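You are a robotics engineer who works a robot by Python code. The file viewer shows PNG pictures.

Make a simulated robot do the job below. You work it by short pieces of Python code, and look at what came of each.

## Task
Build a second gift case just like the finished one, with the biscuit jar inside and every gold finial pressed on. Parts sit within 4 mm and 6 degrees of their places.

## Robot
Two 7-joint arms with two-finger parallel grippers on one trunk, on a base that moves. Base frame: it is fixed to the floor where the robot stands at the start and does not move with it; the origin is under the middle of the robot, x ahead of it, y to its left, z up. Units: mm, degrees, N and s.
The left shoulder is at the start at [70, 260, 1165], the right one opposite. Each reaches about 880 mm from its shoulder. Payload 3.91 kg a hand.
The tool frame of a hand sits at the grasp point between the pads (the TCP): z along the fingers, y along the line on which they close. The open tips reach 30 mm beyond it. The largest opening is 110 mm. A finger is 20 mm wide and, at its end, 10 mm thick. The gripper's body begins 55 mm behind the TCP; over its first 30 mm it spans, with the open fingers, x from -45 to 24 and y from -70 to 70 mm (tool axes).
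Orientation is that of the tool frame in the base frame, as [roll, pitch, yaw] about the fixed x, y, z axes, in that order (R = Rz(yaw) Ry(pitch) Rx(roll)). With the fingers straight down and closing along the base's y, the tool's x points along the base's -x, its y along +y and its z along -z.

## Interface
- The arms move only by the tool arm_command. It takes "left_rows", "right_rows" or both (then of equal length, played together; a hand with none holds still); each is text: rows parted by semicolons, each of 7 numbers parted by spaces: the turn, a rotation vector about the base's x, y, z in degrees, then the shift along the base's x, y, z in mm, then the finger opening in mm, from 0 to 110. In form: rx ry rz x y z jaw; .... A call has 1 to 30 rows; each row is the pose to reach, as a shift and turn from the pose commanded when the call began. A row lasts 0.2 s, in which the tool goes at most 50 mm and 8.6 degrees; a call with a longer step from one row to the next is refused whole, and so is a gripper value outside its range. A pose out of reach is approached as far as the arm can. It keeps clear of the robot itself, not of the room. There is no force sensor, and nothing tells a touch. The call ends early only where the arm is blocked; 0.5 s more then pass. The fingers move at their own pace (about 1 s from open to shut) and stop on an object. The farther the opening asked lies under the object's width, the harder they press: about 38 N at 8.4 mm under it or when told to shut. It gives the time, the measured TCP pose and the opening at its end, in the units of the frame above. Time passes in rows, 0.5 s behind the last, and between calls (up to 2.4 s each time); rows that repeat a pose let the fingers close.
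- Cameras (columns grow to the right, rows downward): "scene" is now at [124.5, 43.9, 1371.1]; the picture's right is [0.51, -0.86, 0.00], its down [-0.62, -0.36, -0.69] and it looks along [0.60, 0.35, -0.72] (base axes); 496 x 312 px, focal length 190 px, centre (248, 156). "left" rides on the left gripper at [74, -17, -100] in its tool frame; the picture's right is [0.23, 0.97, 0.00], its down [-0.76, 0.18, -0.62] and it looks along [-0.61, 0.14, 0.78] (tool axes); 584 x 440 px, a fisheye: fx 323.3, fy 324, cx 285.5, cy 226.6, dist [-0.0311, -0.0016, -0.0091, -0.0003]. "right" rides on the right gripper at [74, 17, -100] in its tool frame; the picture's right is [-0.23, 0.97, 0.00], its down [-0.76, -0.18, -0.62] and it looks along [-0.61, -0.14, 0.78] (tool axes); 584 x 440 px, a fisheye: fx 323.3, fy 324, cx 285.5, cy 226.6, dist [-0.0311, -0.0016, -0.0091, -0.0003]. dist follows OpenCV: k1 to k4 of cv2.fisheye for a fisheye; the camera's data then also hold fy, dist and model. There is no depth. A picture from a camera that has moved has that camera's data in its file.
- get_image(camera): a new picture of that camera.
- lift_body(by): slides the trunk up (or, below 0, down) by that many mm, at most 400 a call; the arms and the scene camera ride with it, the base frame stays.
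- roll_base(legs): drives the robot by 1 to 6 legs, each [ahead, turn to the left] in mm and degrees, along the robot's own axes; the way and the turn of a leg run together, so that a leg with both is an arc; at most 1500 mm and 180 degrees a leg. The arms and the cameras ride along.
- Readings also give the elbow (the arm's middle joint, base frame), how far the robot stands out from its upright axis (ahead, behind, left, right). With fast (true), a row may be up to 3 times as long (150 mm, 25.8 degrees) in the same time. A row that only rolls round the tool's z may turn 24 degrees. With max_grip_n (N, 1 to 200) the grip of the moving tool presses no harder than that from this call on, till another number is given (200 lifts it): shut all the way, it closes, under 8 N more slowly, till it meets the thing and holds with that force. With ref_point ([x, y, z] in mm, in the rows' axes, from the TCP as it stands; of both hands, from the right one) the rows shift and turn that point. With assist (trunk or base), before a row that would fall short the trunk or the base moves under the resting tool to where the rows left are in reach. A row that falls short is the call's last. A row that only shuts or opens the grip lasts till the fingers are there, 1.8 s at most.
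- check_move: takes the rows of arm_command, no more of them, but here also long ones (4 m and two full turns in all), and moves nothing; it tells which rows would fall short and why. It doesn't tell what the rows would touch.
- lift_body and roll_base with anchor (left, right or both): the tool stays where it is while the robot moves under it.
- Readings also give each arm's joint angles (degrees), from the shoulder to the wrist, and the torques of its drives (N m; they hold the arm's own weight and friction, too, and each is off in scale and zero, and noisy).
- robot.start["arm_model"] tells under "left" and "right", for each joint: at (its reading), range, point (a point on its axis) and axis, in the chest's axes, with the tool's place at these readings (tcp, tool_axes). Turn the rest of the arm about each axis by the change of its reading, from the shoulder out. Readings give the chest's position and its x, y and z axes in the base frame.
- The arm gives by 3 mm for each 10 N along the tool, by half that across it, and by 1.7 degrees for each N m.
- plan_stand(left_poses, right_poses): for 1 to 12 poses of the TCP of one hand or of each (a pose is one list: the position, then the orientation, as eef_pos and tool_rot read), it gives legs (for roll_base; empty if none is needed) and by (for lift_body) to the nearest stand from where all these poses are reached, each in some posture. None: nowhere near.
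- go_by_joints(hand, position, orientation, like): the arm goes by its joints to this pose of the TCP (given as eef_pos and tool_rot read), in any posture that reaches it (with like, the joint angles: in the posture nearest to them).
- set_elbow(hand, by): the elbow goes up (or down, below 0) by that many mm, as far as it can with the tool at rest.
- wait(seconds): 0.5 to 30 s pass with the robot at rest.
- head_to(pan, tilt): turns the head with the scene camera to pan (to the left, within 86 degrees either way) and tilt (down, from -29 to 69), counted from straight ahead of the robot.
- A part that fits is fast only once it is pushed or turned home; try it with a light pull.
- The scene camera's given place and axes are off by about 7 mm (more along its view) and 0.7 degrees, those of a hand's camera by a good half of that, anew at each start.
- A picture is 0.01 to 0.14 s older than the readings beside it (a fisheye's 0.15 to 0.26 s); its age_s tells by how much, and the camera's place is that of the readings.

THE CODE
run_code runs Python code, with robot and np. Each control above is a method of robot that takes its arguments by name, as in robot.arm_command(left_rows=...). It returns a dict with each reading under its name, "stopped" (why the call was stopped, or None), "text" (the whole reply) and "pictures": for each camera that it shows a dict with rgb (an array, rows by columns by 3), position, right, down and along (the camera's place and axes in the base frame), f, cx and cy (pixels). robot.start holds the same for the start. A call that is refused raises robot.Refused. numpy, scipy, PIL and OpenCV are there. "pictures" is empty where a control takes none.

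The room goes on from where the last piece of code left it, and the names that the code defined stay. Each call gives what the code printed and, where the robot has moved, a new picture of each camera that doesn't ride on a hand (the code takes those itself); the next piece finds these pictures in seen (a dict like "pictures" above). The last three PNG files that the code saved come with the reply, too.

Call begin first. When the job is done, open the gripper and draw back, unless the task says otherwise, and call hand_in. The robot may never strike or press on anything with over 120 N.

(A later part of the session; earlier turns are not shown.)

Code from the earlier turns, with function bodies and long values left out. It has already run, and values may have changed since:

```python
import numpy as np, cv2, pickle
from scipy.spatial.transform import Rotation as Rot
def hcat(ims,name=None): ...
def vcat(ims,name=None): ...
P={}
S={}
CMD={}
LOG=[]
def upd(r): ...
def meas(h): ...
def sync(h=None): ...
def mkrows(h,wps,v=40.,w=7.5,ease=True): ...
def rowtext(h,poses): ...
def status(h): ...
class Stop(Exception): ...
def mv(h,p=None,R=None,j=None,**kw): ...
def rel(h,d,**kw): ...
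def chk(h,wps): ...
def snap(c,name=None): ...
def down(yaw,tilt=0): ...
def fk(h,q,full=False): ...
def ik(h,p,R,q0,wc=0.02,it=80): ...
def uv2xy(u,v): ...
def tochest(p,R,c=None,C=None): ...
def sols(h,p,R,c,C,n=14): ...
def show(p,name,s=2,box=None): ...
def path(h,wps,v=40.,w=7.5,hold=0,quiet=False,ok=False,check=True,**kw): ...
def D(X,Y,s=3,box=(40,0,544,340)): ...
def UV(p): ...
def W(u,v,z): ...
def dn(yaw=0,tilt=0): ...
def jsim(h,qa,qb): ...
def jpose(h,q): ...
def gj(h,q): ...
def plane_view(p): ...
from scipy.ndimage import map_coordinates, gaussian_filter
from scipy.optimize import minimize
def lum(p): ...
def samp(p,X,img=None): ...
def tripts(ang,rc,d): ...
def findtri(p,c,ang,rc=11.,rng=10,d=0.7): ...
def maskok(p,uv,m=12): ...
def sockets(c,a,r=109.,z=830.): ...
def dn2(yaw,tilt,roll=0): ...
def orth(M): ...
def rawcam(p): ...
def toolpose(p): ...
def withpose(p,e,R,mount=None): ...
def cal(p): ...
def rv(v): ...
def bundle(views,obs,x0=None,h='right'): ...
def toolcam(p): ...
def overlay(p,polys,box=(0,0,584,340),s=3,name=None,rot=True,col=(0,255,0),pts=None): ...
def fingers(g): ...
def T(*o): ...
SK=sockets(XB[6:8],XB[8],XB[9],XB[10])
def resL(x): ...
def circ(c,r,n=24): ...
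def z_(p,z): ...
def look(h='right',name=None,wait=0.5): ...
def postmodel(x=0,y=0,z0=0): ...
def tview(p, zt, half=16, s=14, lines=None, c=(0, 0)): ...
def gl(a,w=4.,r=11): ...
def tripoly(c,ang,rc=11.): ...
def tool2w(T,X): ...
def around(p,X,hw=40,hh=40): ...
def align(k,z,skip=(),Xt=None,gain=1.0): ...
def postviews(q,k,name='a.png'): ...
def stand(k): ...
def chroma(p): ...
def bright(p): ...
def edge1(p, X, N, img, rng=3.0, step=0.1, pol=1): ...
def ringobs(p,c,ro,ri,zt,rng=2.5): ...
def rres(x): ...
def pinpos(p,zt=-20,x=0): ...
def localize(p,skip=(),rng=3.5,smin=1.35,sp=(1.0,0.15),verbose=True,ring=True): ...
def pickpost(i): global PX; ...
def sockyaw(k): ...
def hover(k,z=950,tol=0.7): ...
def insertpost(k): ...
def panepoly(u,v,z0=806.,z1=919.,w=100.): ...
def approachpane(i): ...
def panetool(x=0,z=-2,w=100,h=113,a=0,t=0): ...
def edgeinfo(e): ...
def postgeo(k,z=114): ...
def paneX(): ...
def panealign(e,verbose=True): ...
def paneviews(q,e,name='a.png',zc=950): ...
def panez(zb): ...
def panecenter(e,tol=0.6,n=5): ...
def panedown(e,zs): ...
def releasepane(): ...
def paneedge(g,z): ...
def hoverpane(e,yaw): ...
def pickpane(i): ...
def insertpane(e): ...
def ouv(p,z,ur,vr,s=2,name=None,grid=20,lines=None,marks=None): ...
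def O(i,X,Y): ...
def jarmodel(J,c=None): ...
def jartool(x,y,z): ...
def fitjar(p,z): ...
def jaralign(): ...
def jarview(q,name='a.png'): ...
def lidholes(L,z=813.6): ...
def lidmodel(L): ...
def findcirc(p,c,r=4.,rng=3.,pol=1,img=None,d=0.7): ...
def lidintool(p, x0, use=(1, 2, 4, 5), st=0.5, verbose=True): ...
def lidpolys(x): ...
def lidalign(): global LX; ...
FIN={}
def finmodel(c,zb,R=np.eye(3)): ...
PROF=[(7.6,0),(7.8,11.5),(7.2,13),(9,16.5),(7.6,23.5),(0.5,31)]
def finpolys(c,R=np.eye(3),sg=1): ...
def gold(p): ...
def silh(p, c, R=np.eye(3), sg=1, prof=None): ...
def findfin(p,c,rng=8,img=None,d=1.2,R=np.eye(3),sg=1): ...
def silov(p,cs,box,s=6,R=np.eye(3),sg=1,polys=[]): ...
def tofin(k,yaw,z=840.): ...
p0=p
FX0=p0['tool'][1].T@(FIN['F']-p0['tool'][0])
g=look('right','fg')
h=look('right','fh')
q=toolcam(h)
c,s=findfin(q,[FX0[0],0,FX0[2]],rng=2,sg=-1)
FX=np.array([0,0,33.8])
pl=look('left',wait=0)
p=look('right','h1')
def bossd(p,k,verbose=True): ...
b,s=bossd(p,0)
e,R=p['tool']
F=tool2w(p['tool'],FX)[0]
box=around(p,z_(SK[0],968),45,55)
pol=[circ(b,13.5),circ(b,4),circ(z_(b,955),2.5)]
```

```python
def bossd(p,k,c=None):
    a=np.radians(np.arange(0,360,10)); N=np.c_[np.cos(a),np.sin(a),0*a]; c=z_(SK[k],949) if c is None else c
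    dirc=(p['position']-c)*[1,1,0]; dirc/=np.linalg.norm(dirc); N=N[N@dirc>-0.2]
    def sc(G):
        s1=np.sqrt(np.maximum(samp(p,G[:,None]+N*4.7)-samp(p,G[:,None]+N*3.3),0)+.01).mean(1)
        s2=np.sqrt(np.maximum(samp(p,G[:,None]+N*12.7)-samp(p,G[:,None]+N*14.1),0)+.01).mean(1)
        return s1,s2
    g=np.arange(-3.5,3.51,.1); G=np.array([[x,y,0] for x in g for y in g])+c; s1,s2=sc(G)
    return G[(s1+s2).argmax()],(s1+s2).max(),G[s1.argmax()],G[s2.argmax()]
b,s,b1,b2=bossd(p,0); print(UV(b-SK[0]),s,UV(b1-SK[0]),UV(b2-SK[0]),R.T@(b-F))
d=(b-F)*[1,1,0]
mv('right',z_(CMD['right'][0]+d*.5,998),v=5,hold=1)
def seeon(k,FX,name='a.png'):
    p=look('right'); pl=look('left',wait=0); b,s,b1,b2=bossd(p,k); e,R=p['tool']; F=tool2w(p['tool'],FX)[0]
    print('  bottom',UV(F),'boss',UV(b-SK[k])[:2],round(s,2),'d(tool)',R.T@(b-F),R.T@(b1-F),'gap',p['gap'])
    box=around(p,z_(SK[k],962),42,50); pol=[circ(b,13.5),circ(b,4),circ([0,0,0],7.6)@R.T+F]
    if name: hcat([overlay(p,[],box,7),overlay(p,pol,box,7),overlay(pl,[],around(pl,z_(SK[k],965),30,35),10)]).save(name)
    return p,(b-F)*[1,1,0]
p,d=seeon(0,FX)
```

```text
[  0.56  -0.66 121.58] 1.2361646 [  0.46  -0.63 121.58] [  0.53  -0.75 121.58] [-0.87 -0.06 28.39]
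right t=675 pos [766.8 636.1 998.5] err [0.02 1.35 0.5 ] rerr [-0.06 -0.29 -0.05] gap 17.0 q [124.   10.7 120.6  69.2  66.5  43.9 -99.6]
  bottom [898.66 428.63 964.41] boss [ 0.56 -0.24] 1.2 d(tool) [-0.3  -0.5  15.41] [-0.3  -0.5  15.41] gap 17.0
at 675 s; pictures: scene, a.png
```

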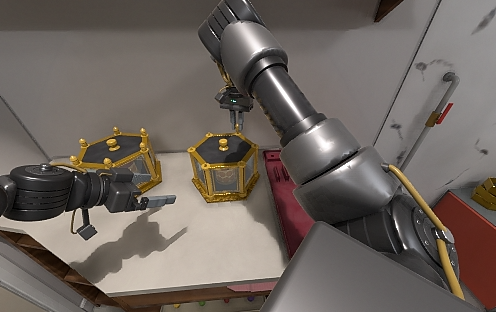

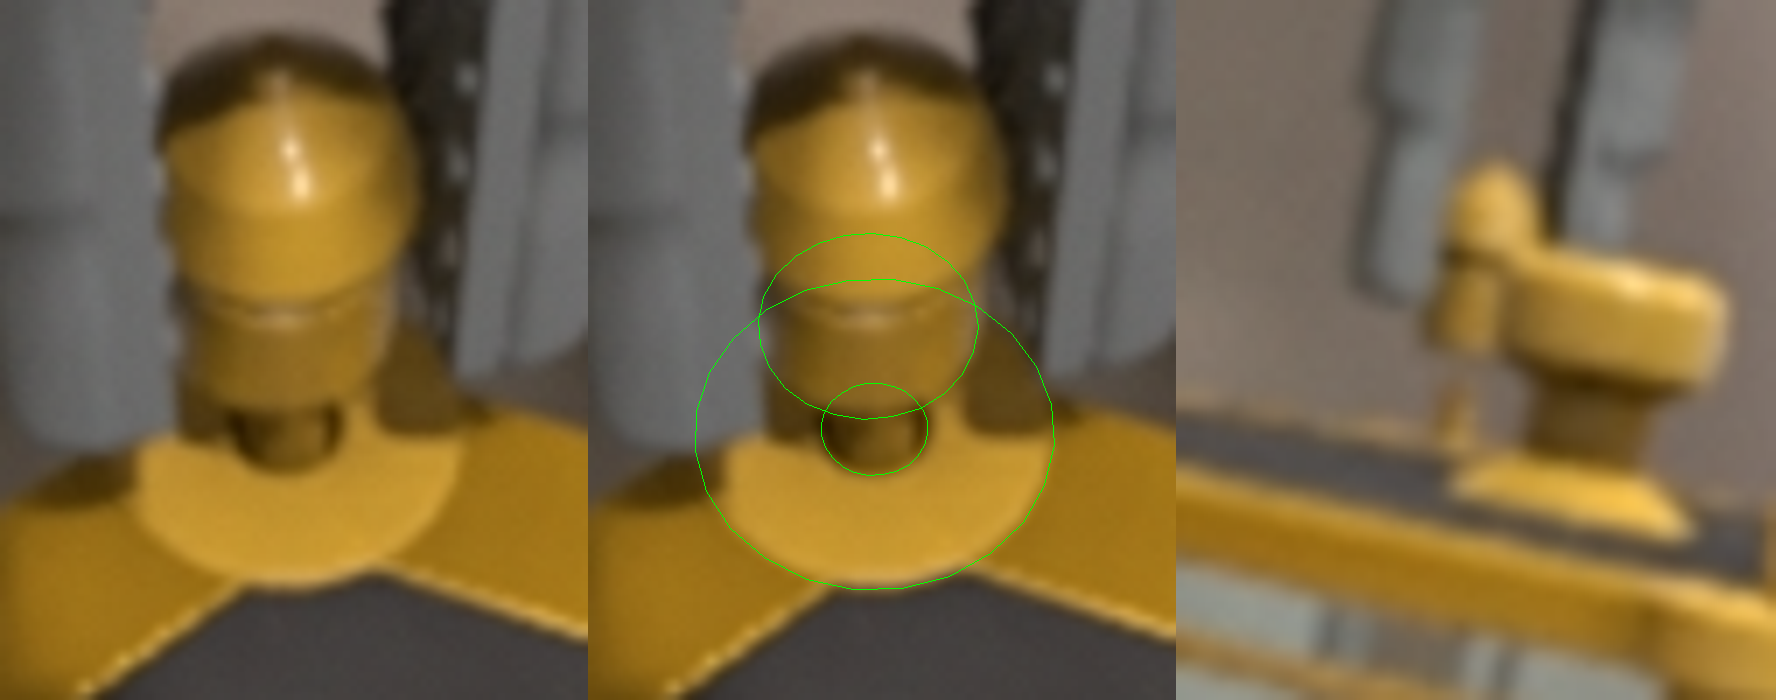

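```python
def downto(zs,FX):
    for z in zs:
        mv('right',z_(CMD['right'][0],z),v=2.5,hold=1,quiet=True)
        e,R=meas('right'); print('  cmd %.1f z %.1f lag %.1f bottom %.1f xy %s gap %.1f rerr %s'%(z,e[2],e[2]-z,e[2]-FX[2],UV(e-CMD['right'][0])[:2],S['right_finger_gap'],np.degrees(Rot.from_matrix(R@CMD['right'][1].T).as_rotvec())))
        if e[2]-z>6: break
downto([992,987,983],FX)
p,d=seeon(0,FX)
```

```text
cmd 992.0 z 990.8 lag -1.2 bottom 957.0 xy [0.74 0.38] gap 17.0 rerr [ 0.04 -0.31 -0.05]
  cmd 987.0 z 987.1 lag 0.1 bottom 953.3 xy [0.4  0.26] gap 17.0 rerr [-0.06 -0.29 -0.05]
  cmd 983.0 z 984.3 lag 1.3 bottom 950.5 xy [0.08 1.47] gap 17.0 rerr [ 0.06 -0.22 -0.05]
  bottom [898.15 429.06 950.17] boss [1.53 3.22] 0.73 d(tool) [-0.42  2.89  1.18] [1.54 2.51 1.17] gap 17.0
at 678 s; pictures: scene, a.png
```

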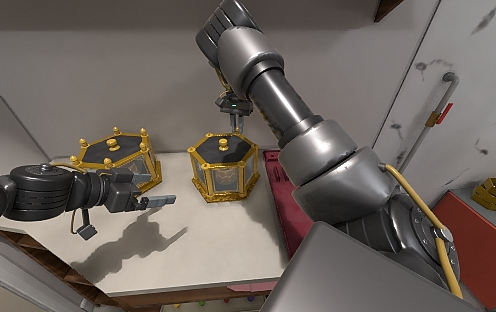

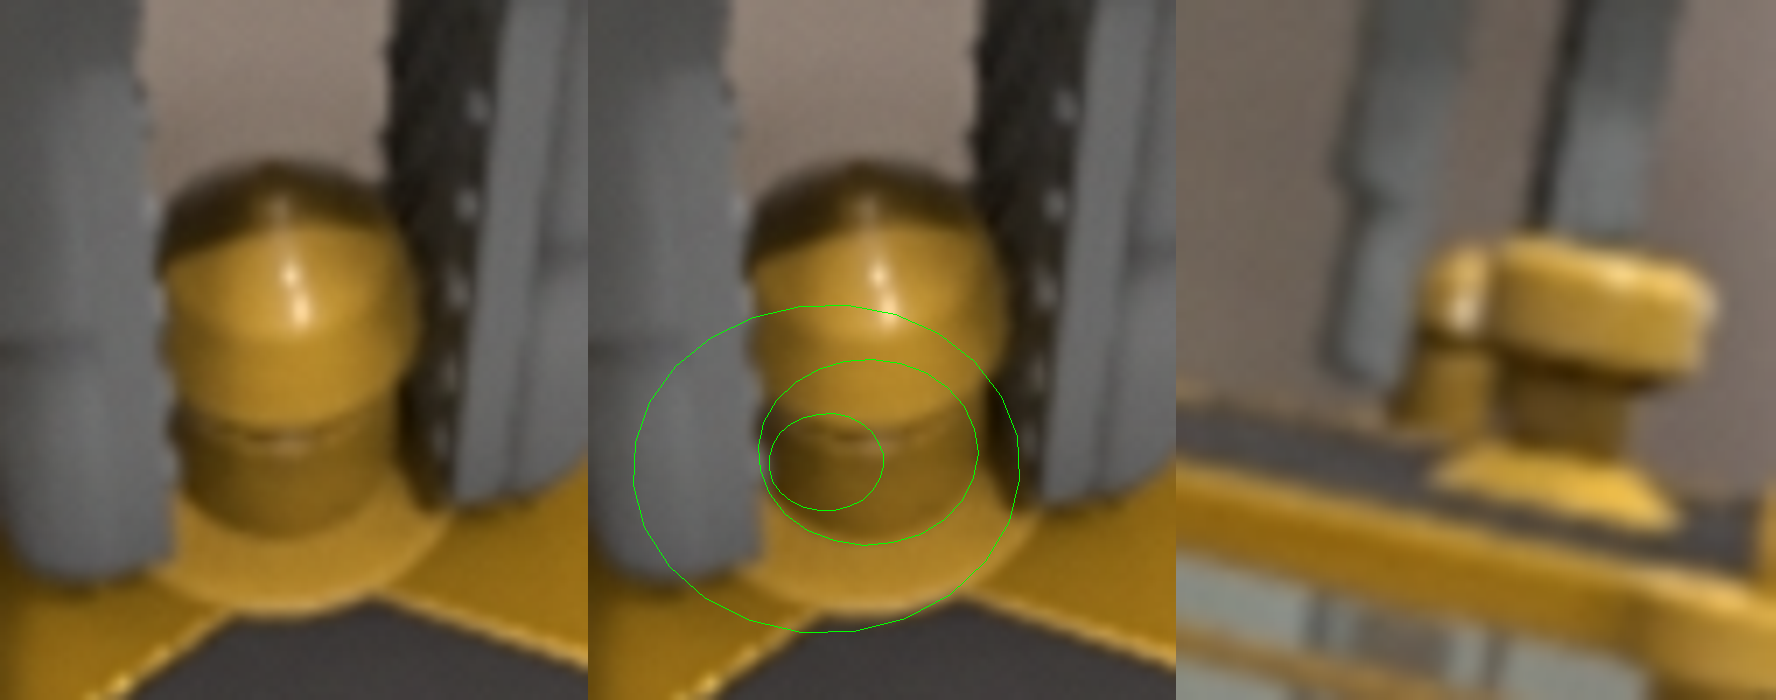

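```python
def press(zs,FX,name='a.png',k=None):
    ims=[]
    for z in zs:
        mv('right',z_(CMD['right'][0],z),v=2,hold=1,quiet=True)
        p=look('right'); e,R=p['tool']
        print('  cmd %.1f z %.1f lag %.1f bottom %.1f xy %s gap %.1f tq %s'%(z,e[2],e[2]-z,e[2]-FX[2],UV(e-CMD['right'][0])[:2],S['right_finger_gap'],np.array(S['right_joint torques'])))
        q=toolcam(p); ims.append(silov(q,[FX],around(q,[0,0,24],36,48),6,sg=-1))
    if name: hcat(ims).save(name)
    return p
p=press([981,978.5,976,973.5],FX)
```

```text
cmd 981.0 z 982.9 lag 1.9 bottom 949.1 xy [-0.52  0.96] gap 17.0 tq [17.77 -6.11 -1.95 -3.55  0.07 -0.07  0.11]
  cmd 978.5 z 983.8 lag 5.3 bottom 950.0 xy [-1.49  1.18] gap 17.0 tq [15.12 -4.83 -1.57 -1.79  0.06 -0.09  0.07]
  cmd 976.0 z 983.8 lag 7.8 bottom 950.0 xy [-1.33  1.18] gap 16.9 tq [13.51 -3.77 -0.69 -1.37  0.12 -0.22  0.04]
STOPPED None
right t=682 pos [764.2 635.7 984.1] err [-2.58  0.95 10.6 ] rerr [ 0.13 -0.94  0.05] gap 16.9 q [ 122.     9.9  119.7   70.5   65.9   40.9 -100.7]
Traceback (most recent call last):
  File "code119", line 10, in <module>
    p=press([981,978.5,976,973.5],FX)
  File "code119", line 4, in press
    mv('right',z_(CMD['right'][0],z),v=2,hold=1,quiet=True)
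    ~~^^^^^^^^^^^^^^^^^^^^^^^^^^^^^^^^^^^^^^^^^^^^^^^^^^^^^
Stop: None
at 682 s; pictures: scene
```

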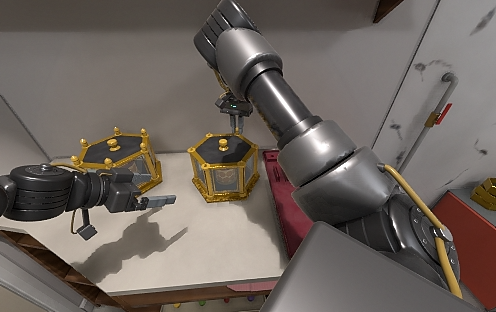

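```python
CMD['right']=(LOG[-1][1][0].copy(),LOG[-1][1][1].copy()); print(CMD['right'][0])
src=open('lib4.py').read().replace("check=True,**kw","check=True,lagmax=9,**kw").replace("CMD[h][0])>9:","CMD[h][0])>lagmax:").replace("print(status(h)); sync(h)","print(status(h)); (sync(h) if r['stopped'] else None)")
open('lib4.py','w').write(src); exec(src)
p=look('right',wait=0); pl=look('left',wait=0); q=toolcam(p)
mv('right',z_(CMD['right'][0],984),v=4,hold=1)
p2=look('right'); q2=toolcam(p2)
hcat([silov(q,[FX],around(q,[0,0,24],42,50),7,sg=-1),silov(q2,[FX],around(q,[0,0,24],42,50),7,sg=-1),overlay(pl,[],around(pl,z_(SK[0],965),30,35),10)]).save('a.png')
```

```text
[766.78 634.75 973.5 ]
right t=683 pos [765.8 635.1 984.8] err [-0.98  0.35  0.8 ] rerr [ 0.02 -0.41 -0.05] gap 16.9 q [ 122.3   10.2  119.8   70.2   66.3   41.6 -100.3]
at 684 s; pictures: scene, a.png
```

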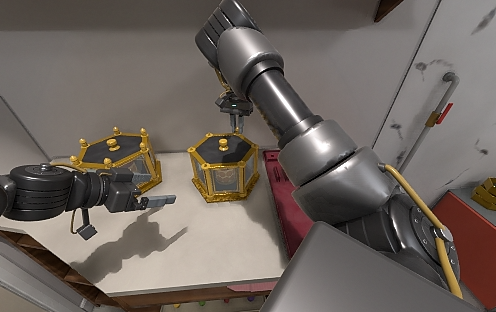

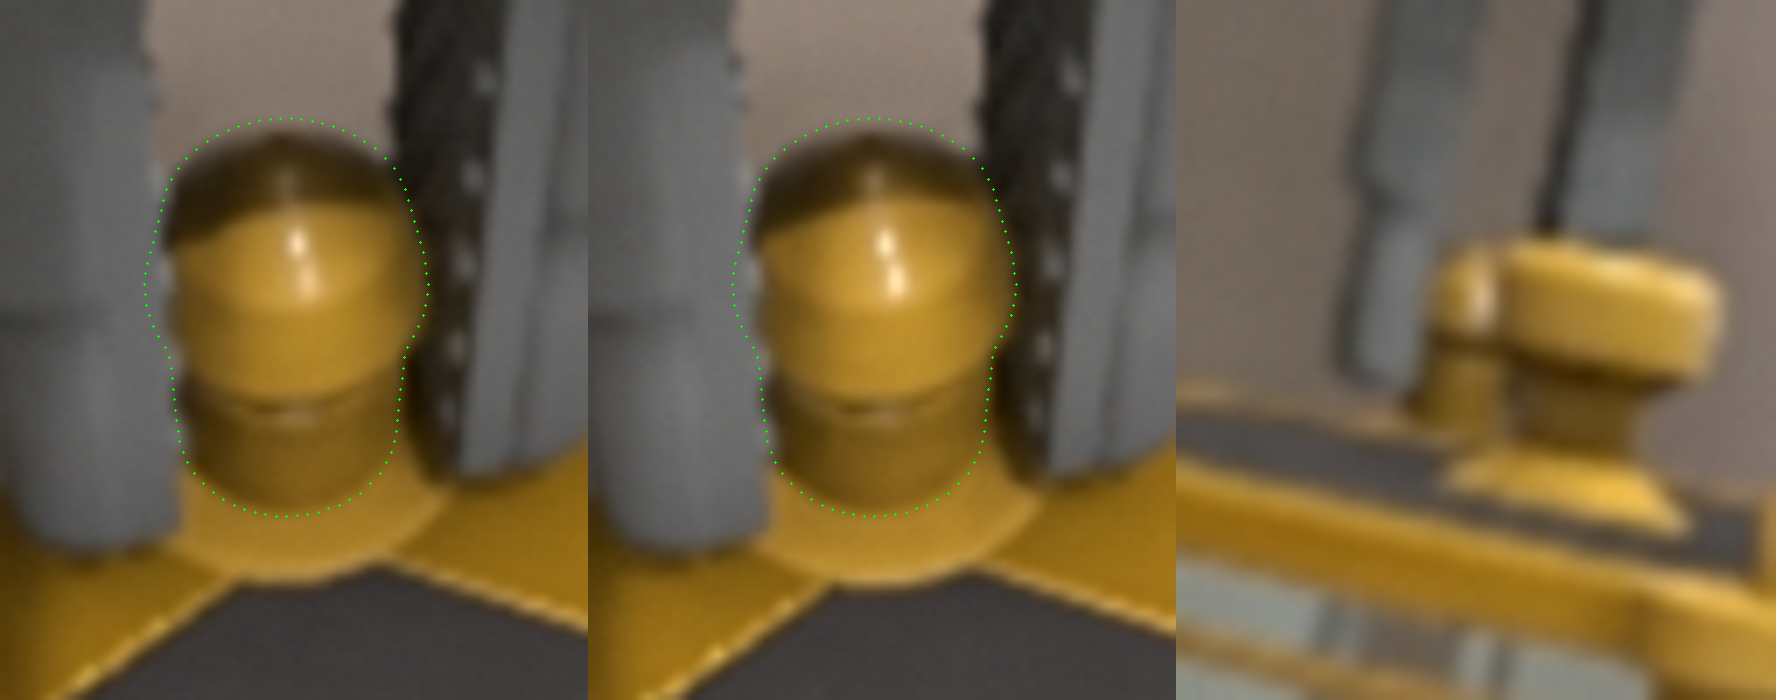

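```python
mv('right',None,None,j=0,hold=3,max_grip_n=2)
p1=look('right'); 
mv('right',z_(CMD['right'][0],990),v=1.5,hold=1)
p2=look('right'); pl=look('left',wait=0)
hcat([silov(toolcam(x),[FX],around(q,[0,0,24],42,50),7,sg=-1) for x in (p1,p2)]+[overlay(pl,[],around(pl,z_(SK[0],965),30,35),10)]).save('a.png')
```

```text
right t=685 pos [765.8 634.7 984.8] err [-0.98 -0.05  0.8 ] rerr [-0.    0.   -0.15] gap 18.3 q [ 122.4   10.5  120.1   69.9   66.5   42.  -100. ]
right t=687 pos [766.4 636.5 986.9] err [-0.38  1.75 -3.1 ] rerr [-0.02 -0.1  -0.15] gap 18.3 q [122.8  10.5 120.   69.6  66.8  42.5 -99.7]
at 687 s; pictures: scene, a.png
```

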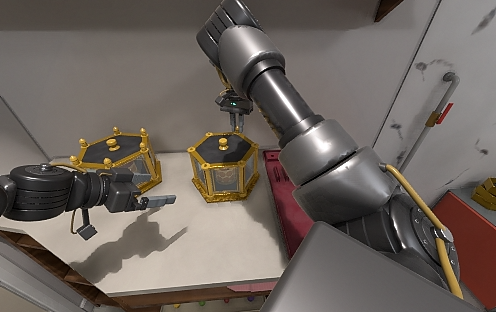

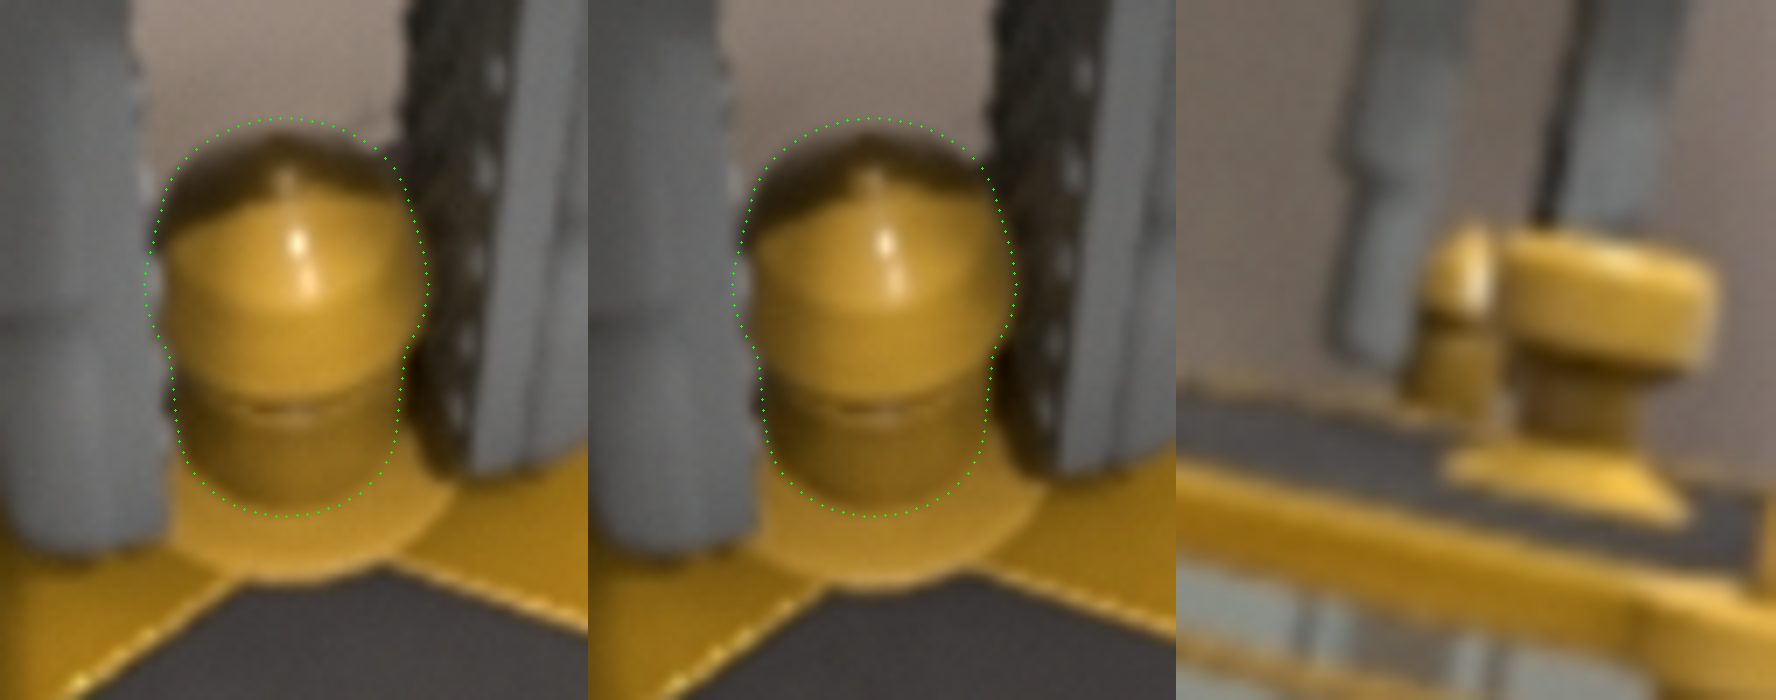

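```python
plA=pl
mv('right',z_(CMD['right'][0],984),v=1.5,hold=1)
mv('right',None,None,j=0,hold=1,max_grip_n=200)
mv('right',z_(CMD['right'][0],977),v=2,hold=1,lagmax=14)
plB=look('left')
mv('right',z_(CMD['right'][0],984),v=3,hold=1)
mv('right',None,None,j=38,hold=1,quiet=True)
mv('right',z_(CMD['right'][0],1040),v=15,hold=1)
p=look('right'); pl=look('left',wait=0)
box=(120,40,420,260)
hcat([overlay(x,[],box,3) for x in (plA,plB)]).save('b.png')
c,s=findfin(p,z_(SK[0],949),rng=3); print(UV(c-SK[0]),s)
hcat([silov(p,[z_(SK[0],949)],around(p,z_(SK[0],960),50,50),7),overlay(pl,[],around(pl,z_(SK[0],965),30,35),10)]).save('a.png')
```

```text
right t=688 pos [765.4 635.5 983.7] err [-1.38  0.75 -0.3 ] rerr [-0.02 -0.1  -0.15] gap 18.3 q [122.3  10.4 119.9  69.8  66.6  41.8 -99.9]
right t=689 pos [765.3 635.6 983.7] err [-1.48  0.85 -0.3 ] rerr [-0.02 -0.1  -0.05] gap 17.1 q [ 122.3   10.4  119.9   69.8   66.6   41.8 -100. ]
right t=690 pos [764.9 636.5 983.7] err [-1.88  1.75  6.7 ] rerr [-0.11 -0.59  0.05] gap 17.1 q [ 122.    10.1  119.6   70.1   66.5   41.2 -100.1]
right t=692 pos [765.  636.6 983.9] err [-1.78  1.85 -0.1 ] rerr [-0.12 -0.08 -0.05] gap 17.1 q [122.2  10.3 119.7  69.8  66.8  41.7 -99.9]
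right t=694 pos [ 765.1  636.5 1038.2] err [-1.68  1.75 -1.8 ] rerr [-0.12 -0.08 -0.05] gap 37.9 q [128.4  12.2 122.9  65.8  67.5  50.7 -96.6]
[  0.68  -0.58 121.58] 0.31518736
at 695 s; pictures: scene, b.png, a.png
```

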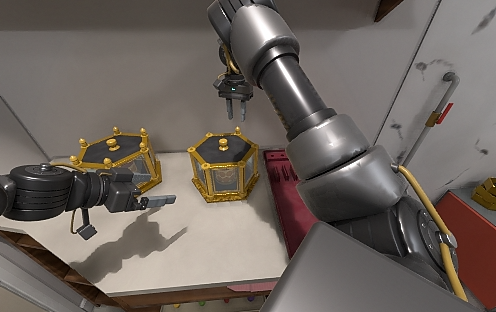

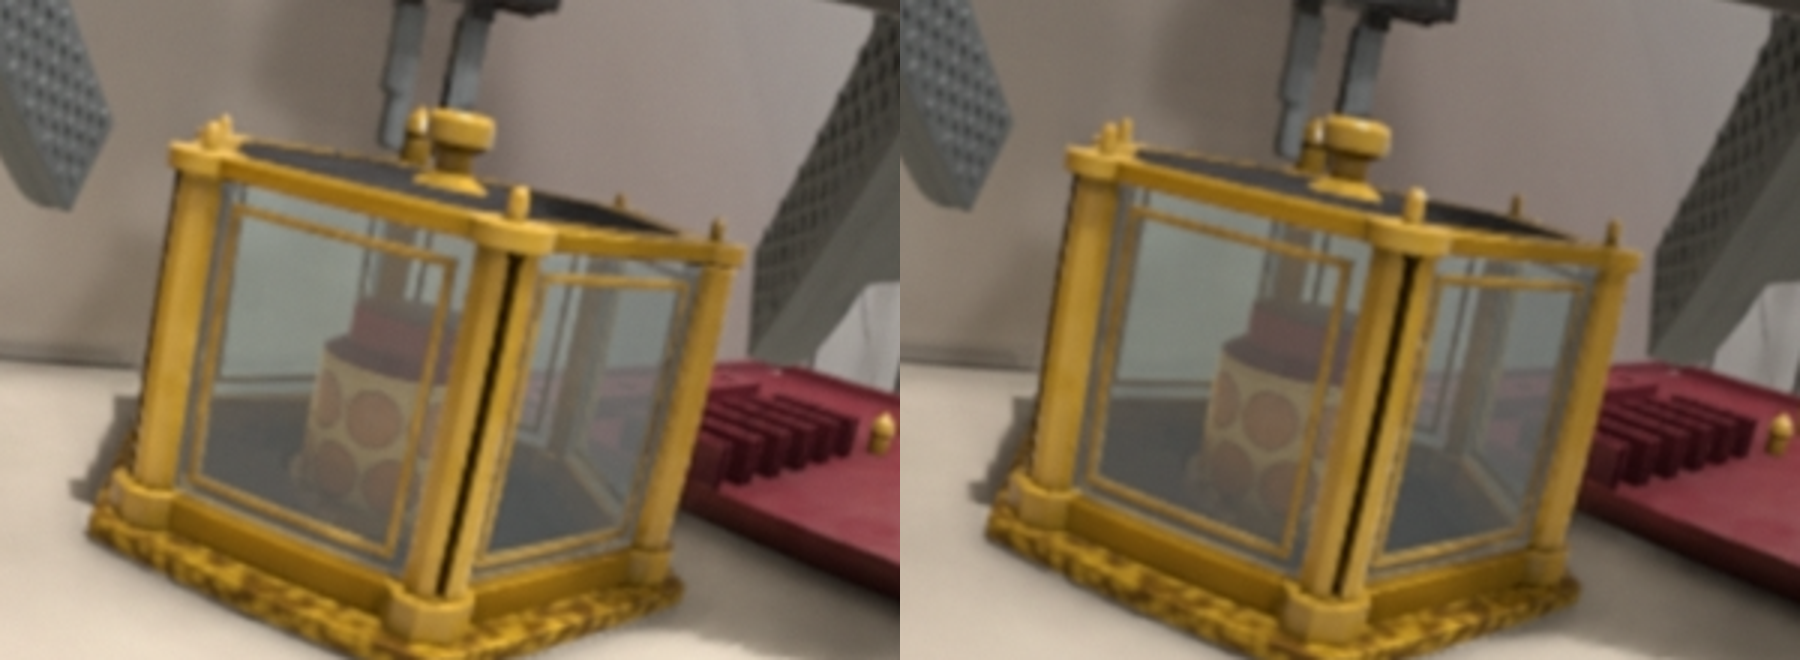

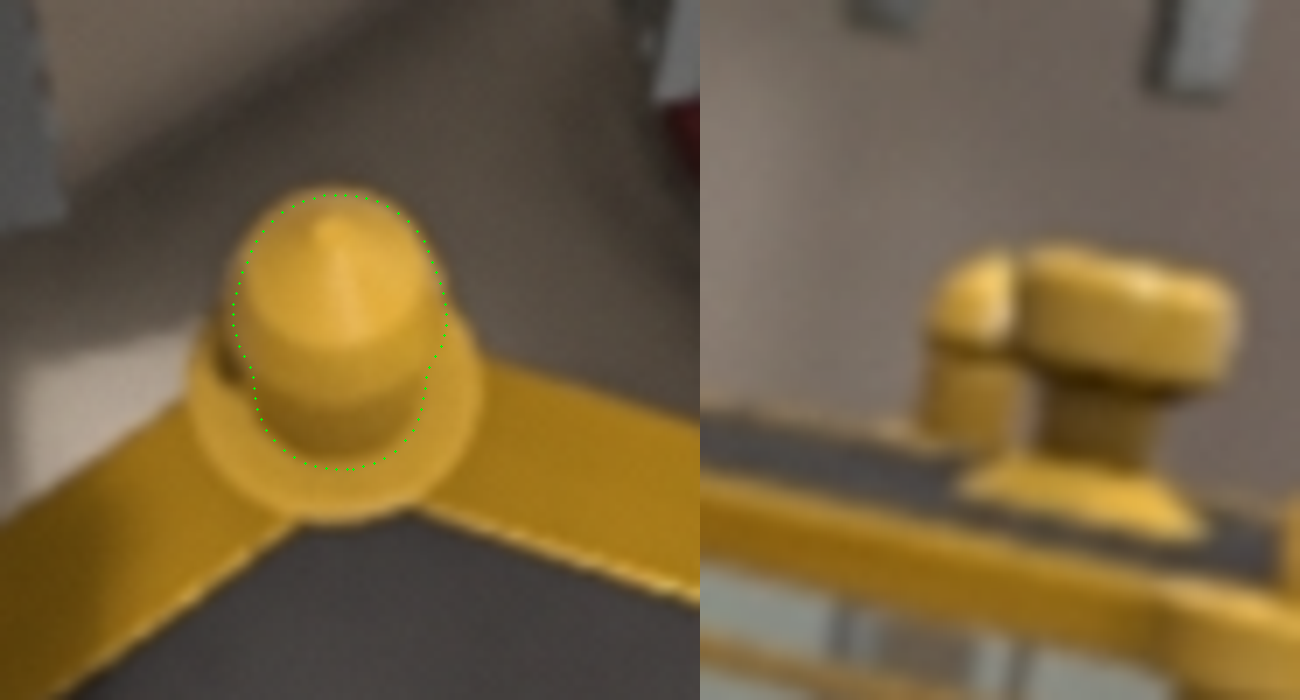

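```python
src='''
def pickfin(k,yaw):
    p=tofin(k,yaw); X0=p['tool'][1].T@(FIN[k]-p['tool'][0])
    mv('right',None,None,j=24,hold=1,quiet=True,max_grip_n=200); mv('right',None,None,j=0,hold=1,quiet=True)
    g=look('right'); X1=g['tool'][1].T@(FIN[k]-g['tool'][0]); X=np.array([(X0[0]+X1[0])/2,0,X1[2]]); print('  X0',X0,'X1',X1,'gap',g['gap'])
    assert 16<g['gap']<18.5
    rel('right',[0,0,15],v=5,quiet=True); mv('right',z_(CMD['right'][0],900),v=20,quiet=True); mv('right',z_(CMD['right'][0],1050),quiet=True)
    return X,p,g
def intool(p,X):
    q=toolcam(p); c,s=findfin(q,X,rng=2.5,sg=-1,d=1.0); return c,s
def overpin(k,yaw,X):
    R=dn(yaw); mv('right',z_(SK[k],1050),R,hold=1,quiet=True); mv('right',z_(SK[k],1015),R,v=15,hold=1,quiet=True)
    p,d=seeon(k,X,None); assert np.linalg.norm(d)<5
    mv('right',z_(CMD['right'][0]+d*.6,964.5+X[2]),v=6,hold=1,quiet=True)
    for it in range(5):
        p,d=seeon(k,X)
        if np.linalg.norm(d)<.7: break
        assert np.linalg.norm(d)<4
        rel('right',d*.65,hold=1,quiet=True)
    return p
'''
open('lib13.py','w').write(src); exec(src)
FX0s={'F':FX}
path('right',[(W(850,300,1050),dn(-45),38),(z_(FIN['E'],1000),dn(-90),38)],quiet=True)
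X,p,g=pickfin('E',-90); FX0s['E']=X
path('right',[(W(850,300,1050),dn(-45),None)],quiet=True)
p=overpin(1,-25,X); print(intool(p,X),intool(P['h1'],FX))
```

```text
above [771.22 -19.82 806.  ] 0.49 d [ -0.73  -0.42 -77.12]
  low [772.99 -19.75 806.  ] 0.45 d(tool) [-0.02  1.09  0.49]
  low [772.58 -19.75 806.  ] 0.45 d(tool) [-0.02  0.07 -0.01]
  X0 [ 0.03  0.2  33.99] X1 [-0.62  0.76 34.71] gap 17.4
  bottom [897.19 537.63 978.29] boss [1.29 0.19] 1.33 d(tool) [-0.4   0.22 29.29] [-0.3   0.2  29.29] gap 17.5
  bottom [896.44 537.52 963.04] boss [0.68 0.65] 1.13 d(tool) [-0.37  0.81 14.04] [-0.27  0.8  14.04] gap 17.5
  bottom [897.49 537.35 962.97] boss [1.12 0.34] 1.16 d(tool) [ 0.11  0.44 13.97] [ 0.21  0.42 13.97] gap 17.5
(array([ 3.21, -0.  , 34.71]), np.float32(0.26538455)) (array([ 1.9, -0.6, 33.8]), np.float32(0.2808773))
at 719 s; pictures: scene, a.png
```

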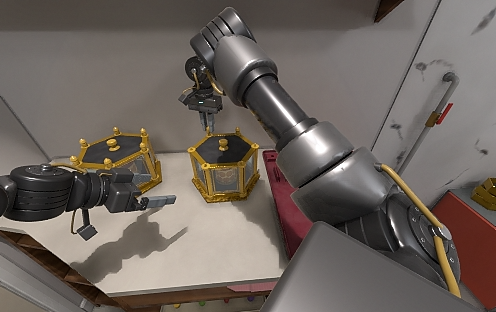

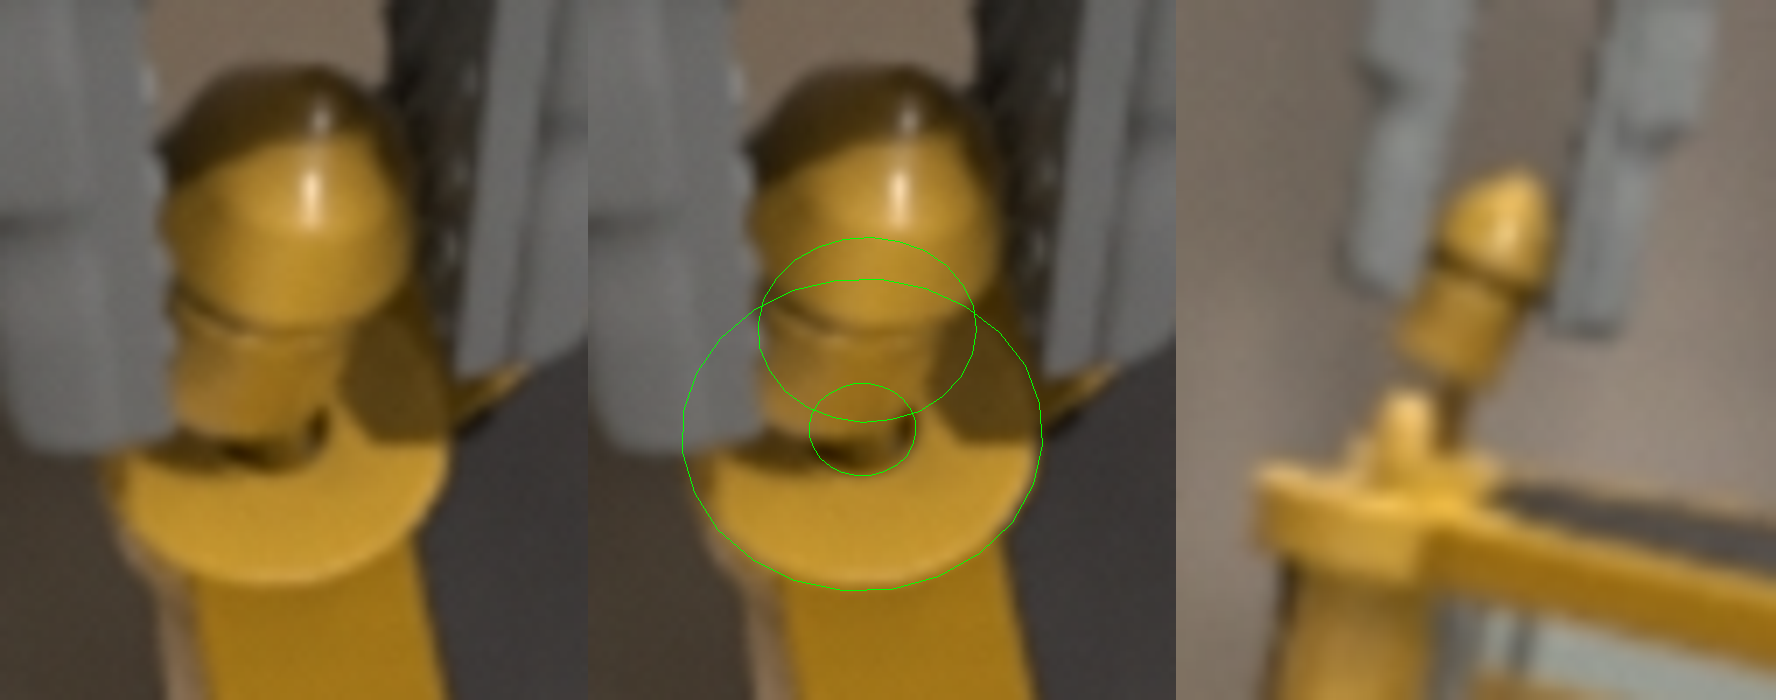

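```python
mv('right',z_(CMD['right'][0],1025),v=8,hold=1)
p=look('right','e1'); pl=look('left','e1l',wait=0)
q=toolcam(p); box=around(q,[0,0,22],36,44)
hcat([silov(toolcam(g),[X],box,7,sg=-1),silov(q,[X],box,7,sg=-1),silov(pl,[tool2w(p['tool'],X)[0]],around(pl,tool2w(p['tool'],[0,0,20])[0],24,28),11,R=p['tool'][1],sg=-1)]).save('a.png')
```

```text
right t=720 pos [ 738.2  740.8 1024.2] err [-0.51 -0.08 -0.8 ] rerr [ 0.12 -0.43 -0.15] gap 17.5 q [122.6  11.7 137.5  50.4  67.2  58.1 -79.6]
at 721 s; pictures: scene, a.png
```

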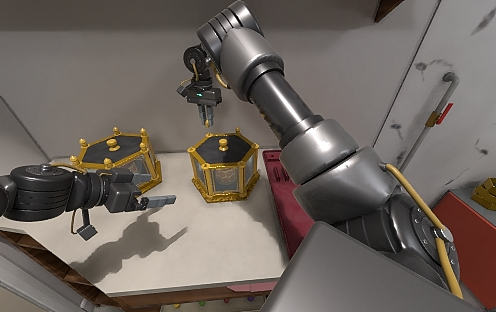

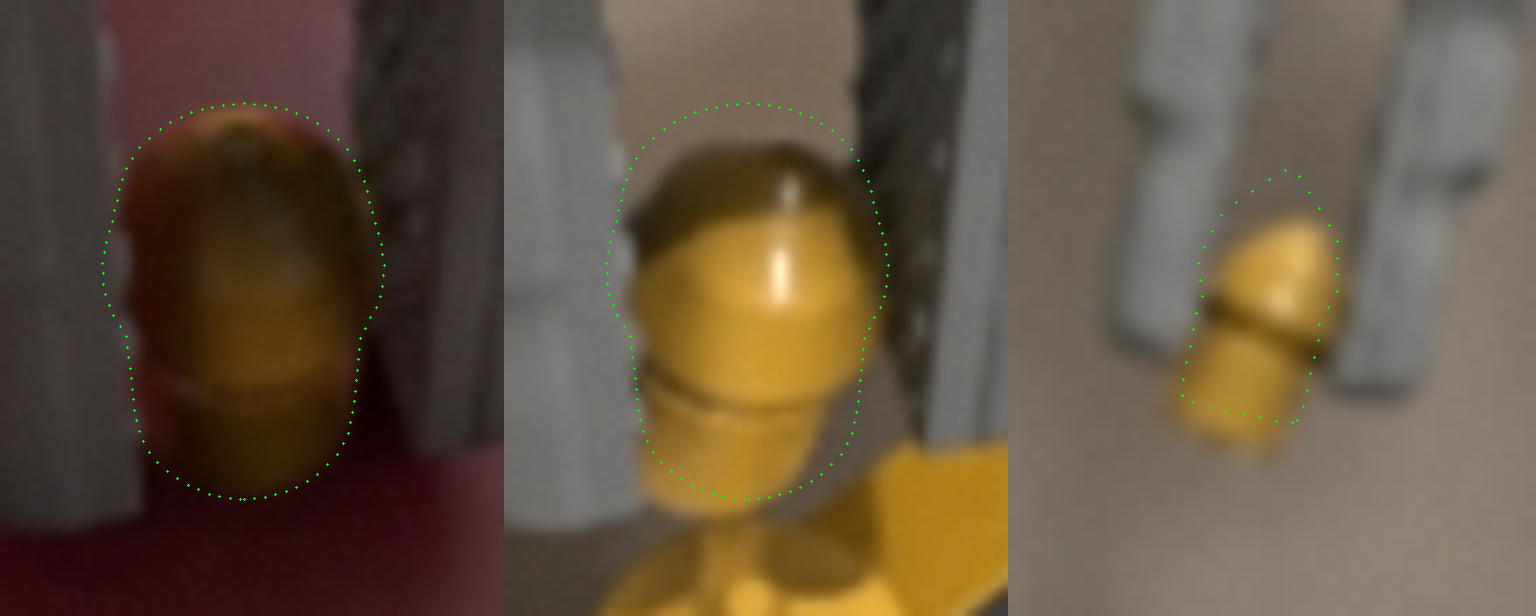

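```python
def sat(p):
    if 'sat' not in p:
        a=gaussian_filter(p['rgb'].astype(np.float32),(0.5,0.5,0)); p['sat']=(a[...,1]-a[...,2])/(a[...,1]+a[...,2]+6)
    return p['sat']
PROF2=[(7.2,0),(7.4,11.5),(7.0,13),(9,16.5),(7.2,23.0),(0.5,30.5)]
def silsc(p,c,R,sg=-1,d=1.0):
    ct,n=silh(p,c,R,sg,PROF2); img=sat(p); f=lambda X:map_coordinates(img,[X[...,1],X[...,0]],order=1,mode='nearest')
    return np.sqrt(np.maximum(f(ct-n*d)-f(ct+n*d),0)+.005).mean()
def fitfin(p,pl,x0):
    e,R=p['tool']; q=toolcam(p)
    def f(x):
        Q=rv([x[3],x[4],0]); s=silsc(q,x[:3],Q)
        if pl is not None: s+=silsc(pl,e+R@(x[:3]+[0,x[5],x[6]]),R@Q,d=.9)*.7
        mid=x[:3]-16.5*Q[:,2]
        return -s+.004*(x[5]**2+x[6]**2)+.01*mid[1]**2+.004*mid[0]**2+.0002*x[4]**2
    best=None
    for t in range(3):
        xs=np.array(x0,float) if best is None else best.x
        r=minimize(f,xs,method='Nelder-Mead',options=dict(initial_simplex=np.r_[[xs],xs+np.diag([1,1,1,3,3,1,1])*(-1)**t],maxfev=350))
        if best is None or r.fun<best.fun: best=r
    return best.x,-best.fun
def showfit(p,pl,x,name='a.png'):
    global PROF
    e,R=p['tool']; q=toolcam(p); Q=rv([x[3],x[4],0]); old=PROF; PROF=PROF2
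    im=hcat([silov(q,[x[:3]],around(q,[0,0,22],36,44),7,R=Q,sg=-1),silov(pl,[e+R@(x[:3]+[0,x[5],x[6]])],around(pl,tool2w(p['tool'],[0,0,22])[0],24,28),11,R=R@Q,sg=-1)]); PROF=old
    im.save(name)
xE,s=fitfin(p,pl,[0,3,37.5,-12,0,0,0]); print(xE,s); showfit(p,pl,xE)
```

```text
[-1.6   1.38 38.04 -7.72 -4.63 -0.37 -0.06] 0.632208024504065
at 721 s; pictures: a.png
```

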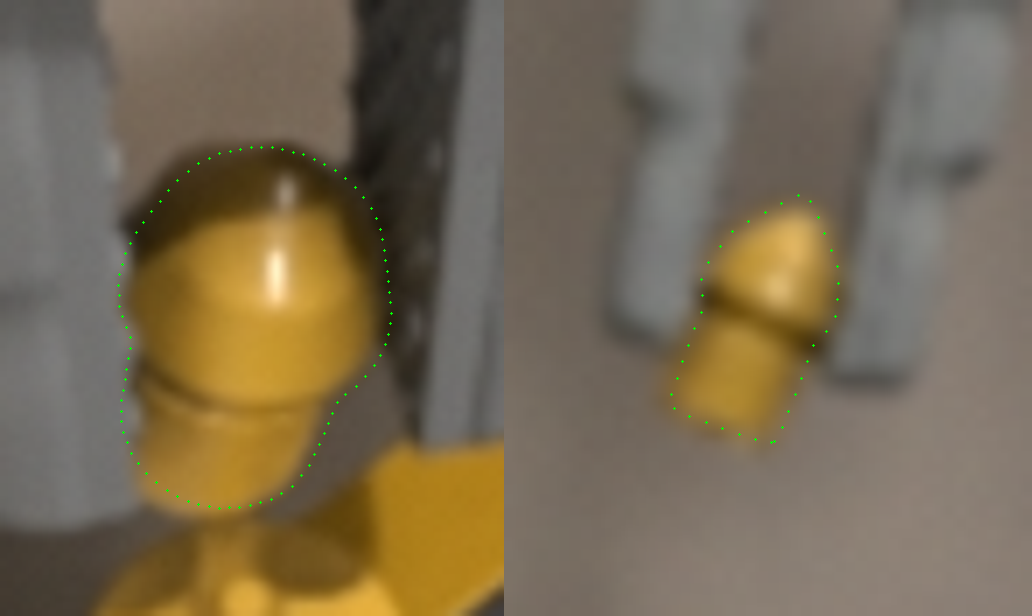

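```python
obs=[(p,pl)]; ims=[]
for yaw in (-60,-125):
    mv('right',W(745,560,1030),dn(yaw),hold=1)
    a=look('right'); b=look('left',wait=0); obs.append((a,b))
    Q=rv([xE[3],xE[4],0]); e,R=a['tool']; old=PROF; PROF=PROF2
    ims.append(silov(b,[e+R@xE[:3]],around(b,tool2w(a['tool'],[0,0,22])[0],36,40),8,R=R@Q,sg=-1,polys=[tool2w(a['tool'],np.array([[-10,y,0],[-10,y,30],[10,y,30],[10,y,0]])) for y in(-19,19)])); PROF=old
ims.append(silov(toolcam(a),[xE[:3]],around(toolcam(a),[0,0,22],36,44),7,R=Q,sg=-1))
hcat(ims).save('a.png')
```

```text
right t=722 pos [ 584.5  724.1 1028.1] err [-1.   -1.03 -1.9 ] rerr [-0.14  0.14 -0.25] gap 17.5 q [134.4 -15.2 129.6  94.4  61.5  40.6 -58.6]
right t=725 pos [ 585.3  726.6 1028.7] err [-0.2   1.47 -1.3 ] rerr [-0.17  0.39  0.15] gap 17.5 q [137.7 -12.6 136.6  95.1  53.   43.5   3. ]
at 726 s; pictures: scene, a.png
```

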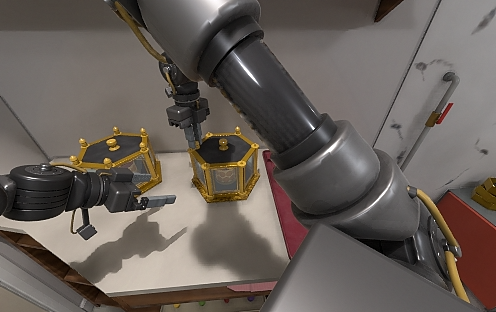

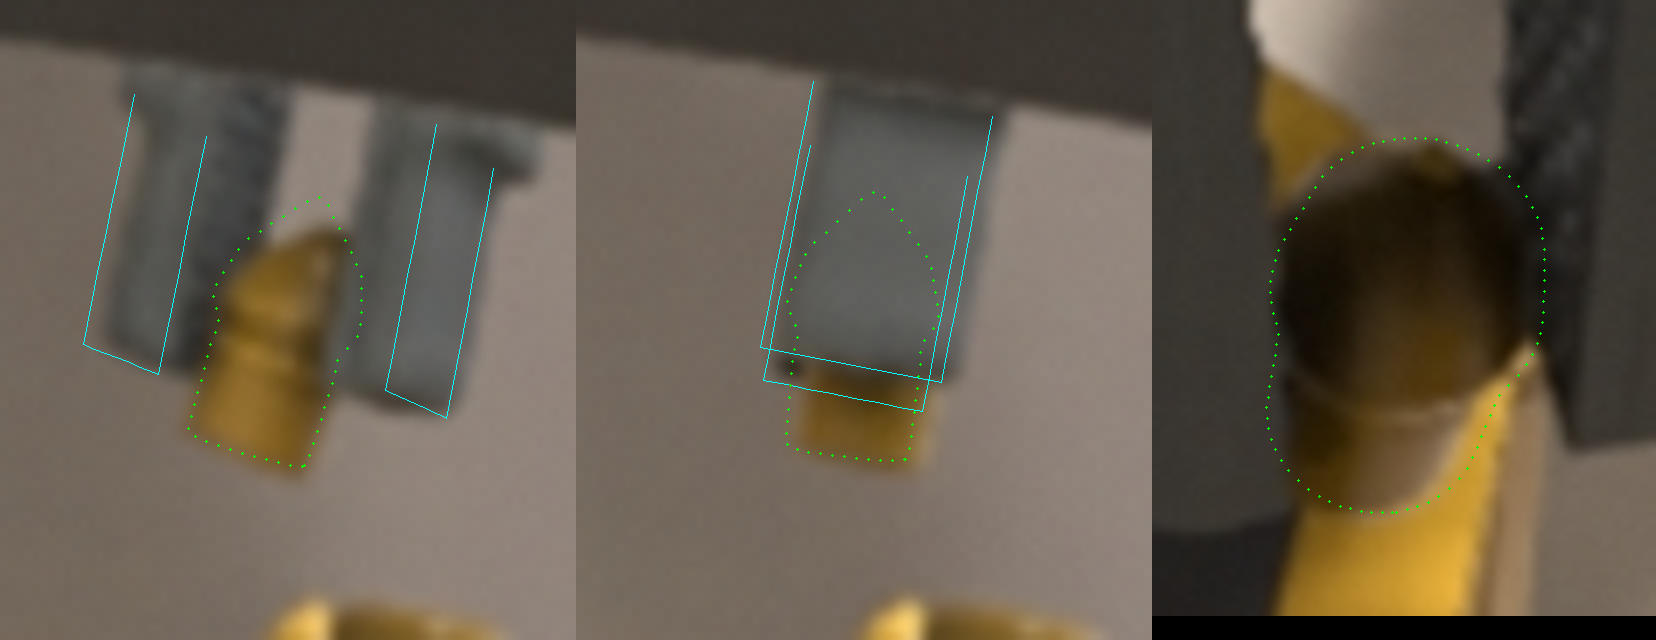

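```python
XE=np.array([-1.3,2.0,38.5]); QE=rv([-10,-2,0])
R=dn(-25)@QE.T
print(chk('right',[(z_(SK[1],1000)-R@XE,R),(z_(SK[1],945)-R@XE,R)]))
path('right',[(W(790,550,1050),dn(-60),None),(z_(SK[1],1005)-R@XE,R,None)],hold=1)
mv('right',z_(SK[1],980)-R@XE,R,v=12,hold=1,quiet=True)
p,d=seeon(1,XE,None); assert np.linalg.norm(d)<5
rel('right',d*.6+[0,0,-15],v=6,hold=1,quiet=True)
for it in range(5):
    p,d=seeon(1,XE)
    if np.linalg.norm(d)<.7: break
    assert np.linalg.norm(d)<4
    rel('right',d*.65,hold=1,quiet=True)
```

```text
right hand would fall short: row 1, 2 (row 1: joint 3 at its end (1 is at the shoulder); short by 40.0 mm and 25.0 degrees; the last pose is in reach with the trunk moved by 100.0 mm; with assist the robot looks for a place from which the rows are in reach)
Traceback (most recent call last):
  File "code127", line 4, in <module>
    path('right',[(W(790,550,1050),dn(-60),None),(z_(SK[1],1005)-R@XE,R,None)],hold=1)
    ~~~~^^^^^^^^^^^^^^^^^^^^^^^^^^^^^^^^^^^^^^^^^^^^^^^^^^^^^^^^^^^^^^^^^^^^^^^^^^^^^^
Stop: right hand would fall short: row 13, 14, 15 (row 13: joint 3 at its end (1 is at the shoulder); short by 13.0 mm and 4.0 degrees; the last pose is in reach with the trunk moved by 150.0 mm; with assist the robot looks for a place from which the rows are in reach)
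at 726 s; pictures: scene
```

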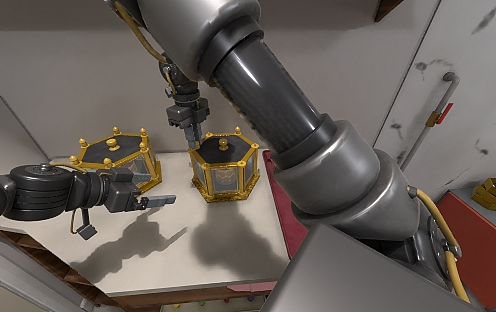

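```python
for k in (2,1):
  for yaw in (0,-25,-45,-70,-90,-120,-150,-180,-210,-240,-270):
    R=dn(yaw)@QE.T; wps=[(CMD['right'][0],dn(y)) for y in np.linspace(-125,yaw,4)[1:]]+[(z_(SK[k],1005)-R@XE,R),(z_(SK[k],945)-R@XE,R)]
    print(k,yaw,chk('right',wps)[:130])
```

```text
2 0 every row is in reach
2 -25 every row is in reach
2 -45 right hand would fall short: row 4 (row 4: joint 3 at its end (1 is at the shoulder); short by 3.0 mm and 0.0 degrees; another pos
2 -70 right hand would fall short: row 4 (row 4: joint 3 at its end (1 is at the shoulder); short by 3.0 mm and 0.0 degrees; another pos
2 -90 every row is in reach
2 -120 every row is in reach
2 -150 every row is in reach
2 -180 every row is in reach
2 -210 every row is in reach
2 -240 every row is in reach
2 -270 every row is in reach
1 0 right hand would fall short: row 4 (row 4: joint 3 at its end (1 is at the shoulder); short by 15.0 mm and 1.0 degrees; another po
1 -25 right hand would fall short: row 4, 5 (row 4: joint 3 at its end (1 is at the shoulder); short by 35.0 mm and 2.0 degrees; the las
1 -45 right hand would fall short: row 4, 5 (row 4: joint 3 at its end (1 is at the shoulder); short by 42.0 mm and 3.0 degrees; the las
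1 -70 right hand would fall short: row 4, 5 (row 4: joint 3 at its end (1 is at the shoulder); short by 45.0 mm and 3.0 degrees; the las
1 -90 right hand would fall short: row 4, 5 (row 4: joint 3 at its end (1 is at the shoulder); short by 41.0 mm and 3.0 degrees; the las
1 -120 right hand would fall short: row 4, 5 (row 4: joint 3 at its end (1 is at the shoulder); short by 26.0 mm and 2.0 degrees; the las
1 -150 every row is in reach
1 -180 every row is in reach
1 -210 every row is in reach
1 -240 every row is in reach
1 -270 every row is in reach
at 726 s; pictures: scene
```

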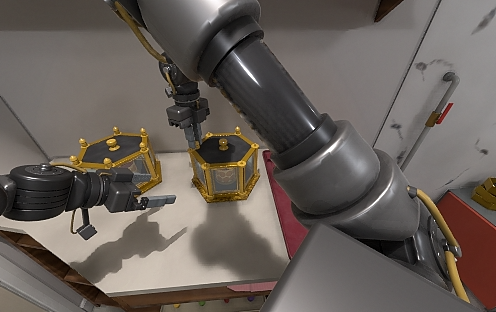

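```python
R=dn(-10)@QE.T
path('right',[(W(770,570,1040),dn(-10),None),(z_(SK[2],995)-R@XE,R,None)],hold=1)
mv('right',z_(SK[2],980)-R@XE,R,v=12,hold=1,quiet=True)
p,d=seeon(2,XE,None); assert np.linalg.norm(d)<5
rel('right',d*.6+[0,0,-15],v=6,hold=1,quiet=True)
for it in range(5):
    p,d=seeon(2,XE); print(UV(d))
    if np.linalg.norm(d)<.7: break
    assert np.linalg.norm(d)<4
    rel('right',d*.65,hold=1,quiet=True)
```

```text
right t=730 pos [ 631.4  773.5 1033.7] err [-0.77  0.3   0.42] rerr [ 0.02 -0.19  0.12] gap 17.4 q [124.5  -1.5 137.9  58.3  74.7  62.6 -81.5]
  bottom [801.34 591.17 977.97] boss [0.27 1.48] 1.23 d(tool) [-0.88  5.9  28.36] [-0.78  5.81 28.38] gap 17.4
  bottom [802.51 591.23 963.57] boss [0.9  1.11] 1.18 d(tool) [ 0.06  2.88 14.29] [ 0.17  2.79 14.31] gap 17.4
[-0.47  0.44 -0.  ]
at 733 s; pictures: scene, a.png
```

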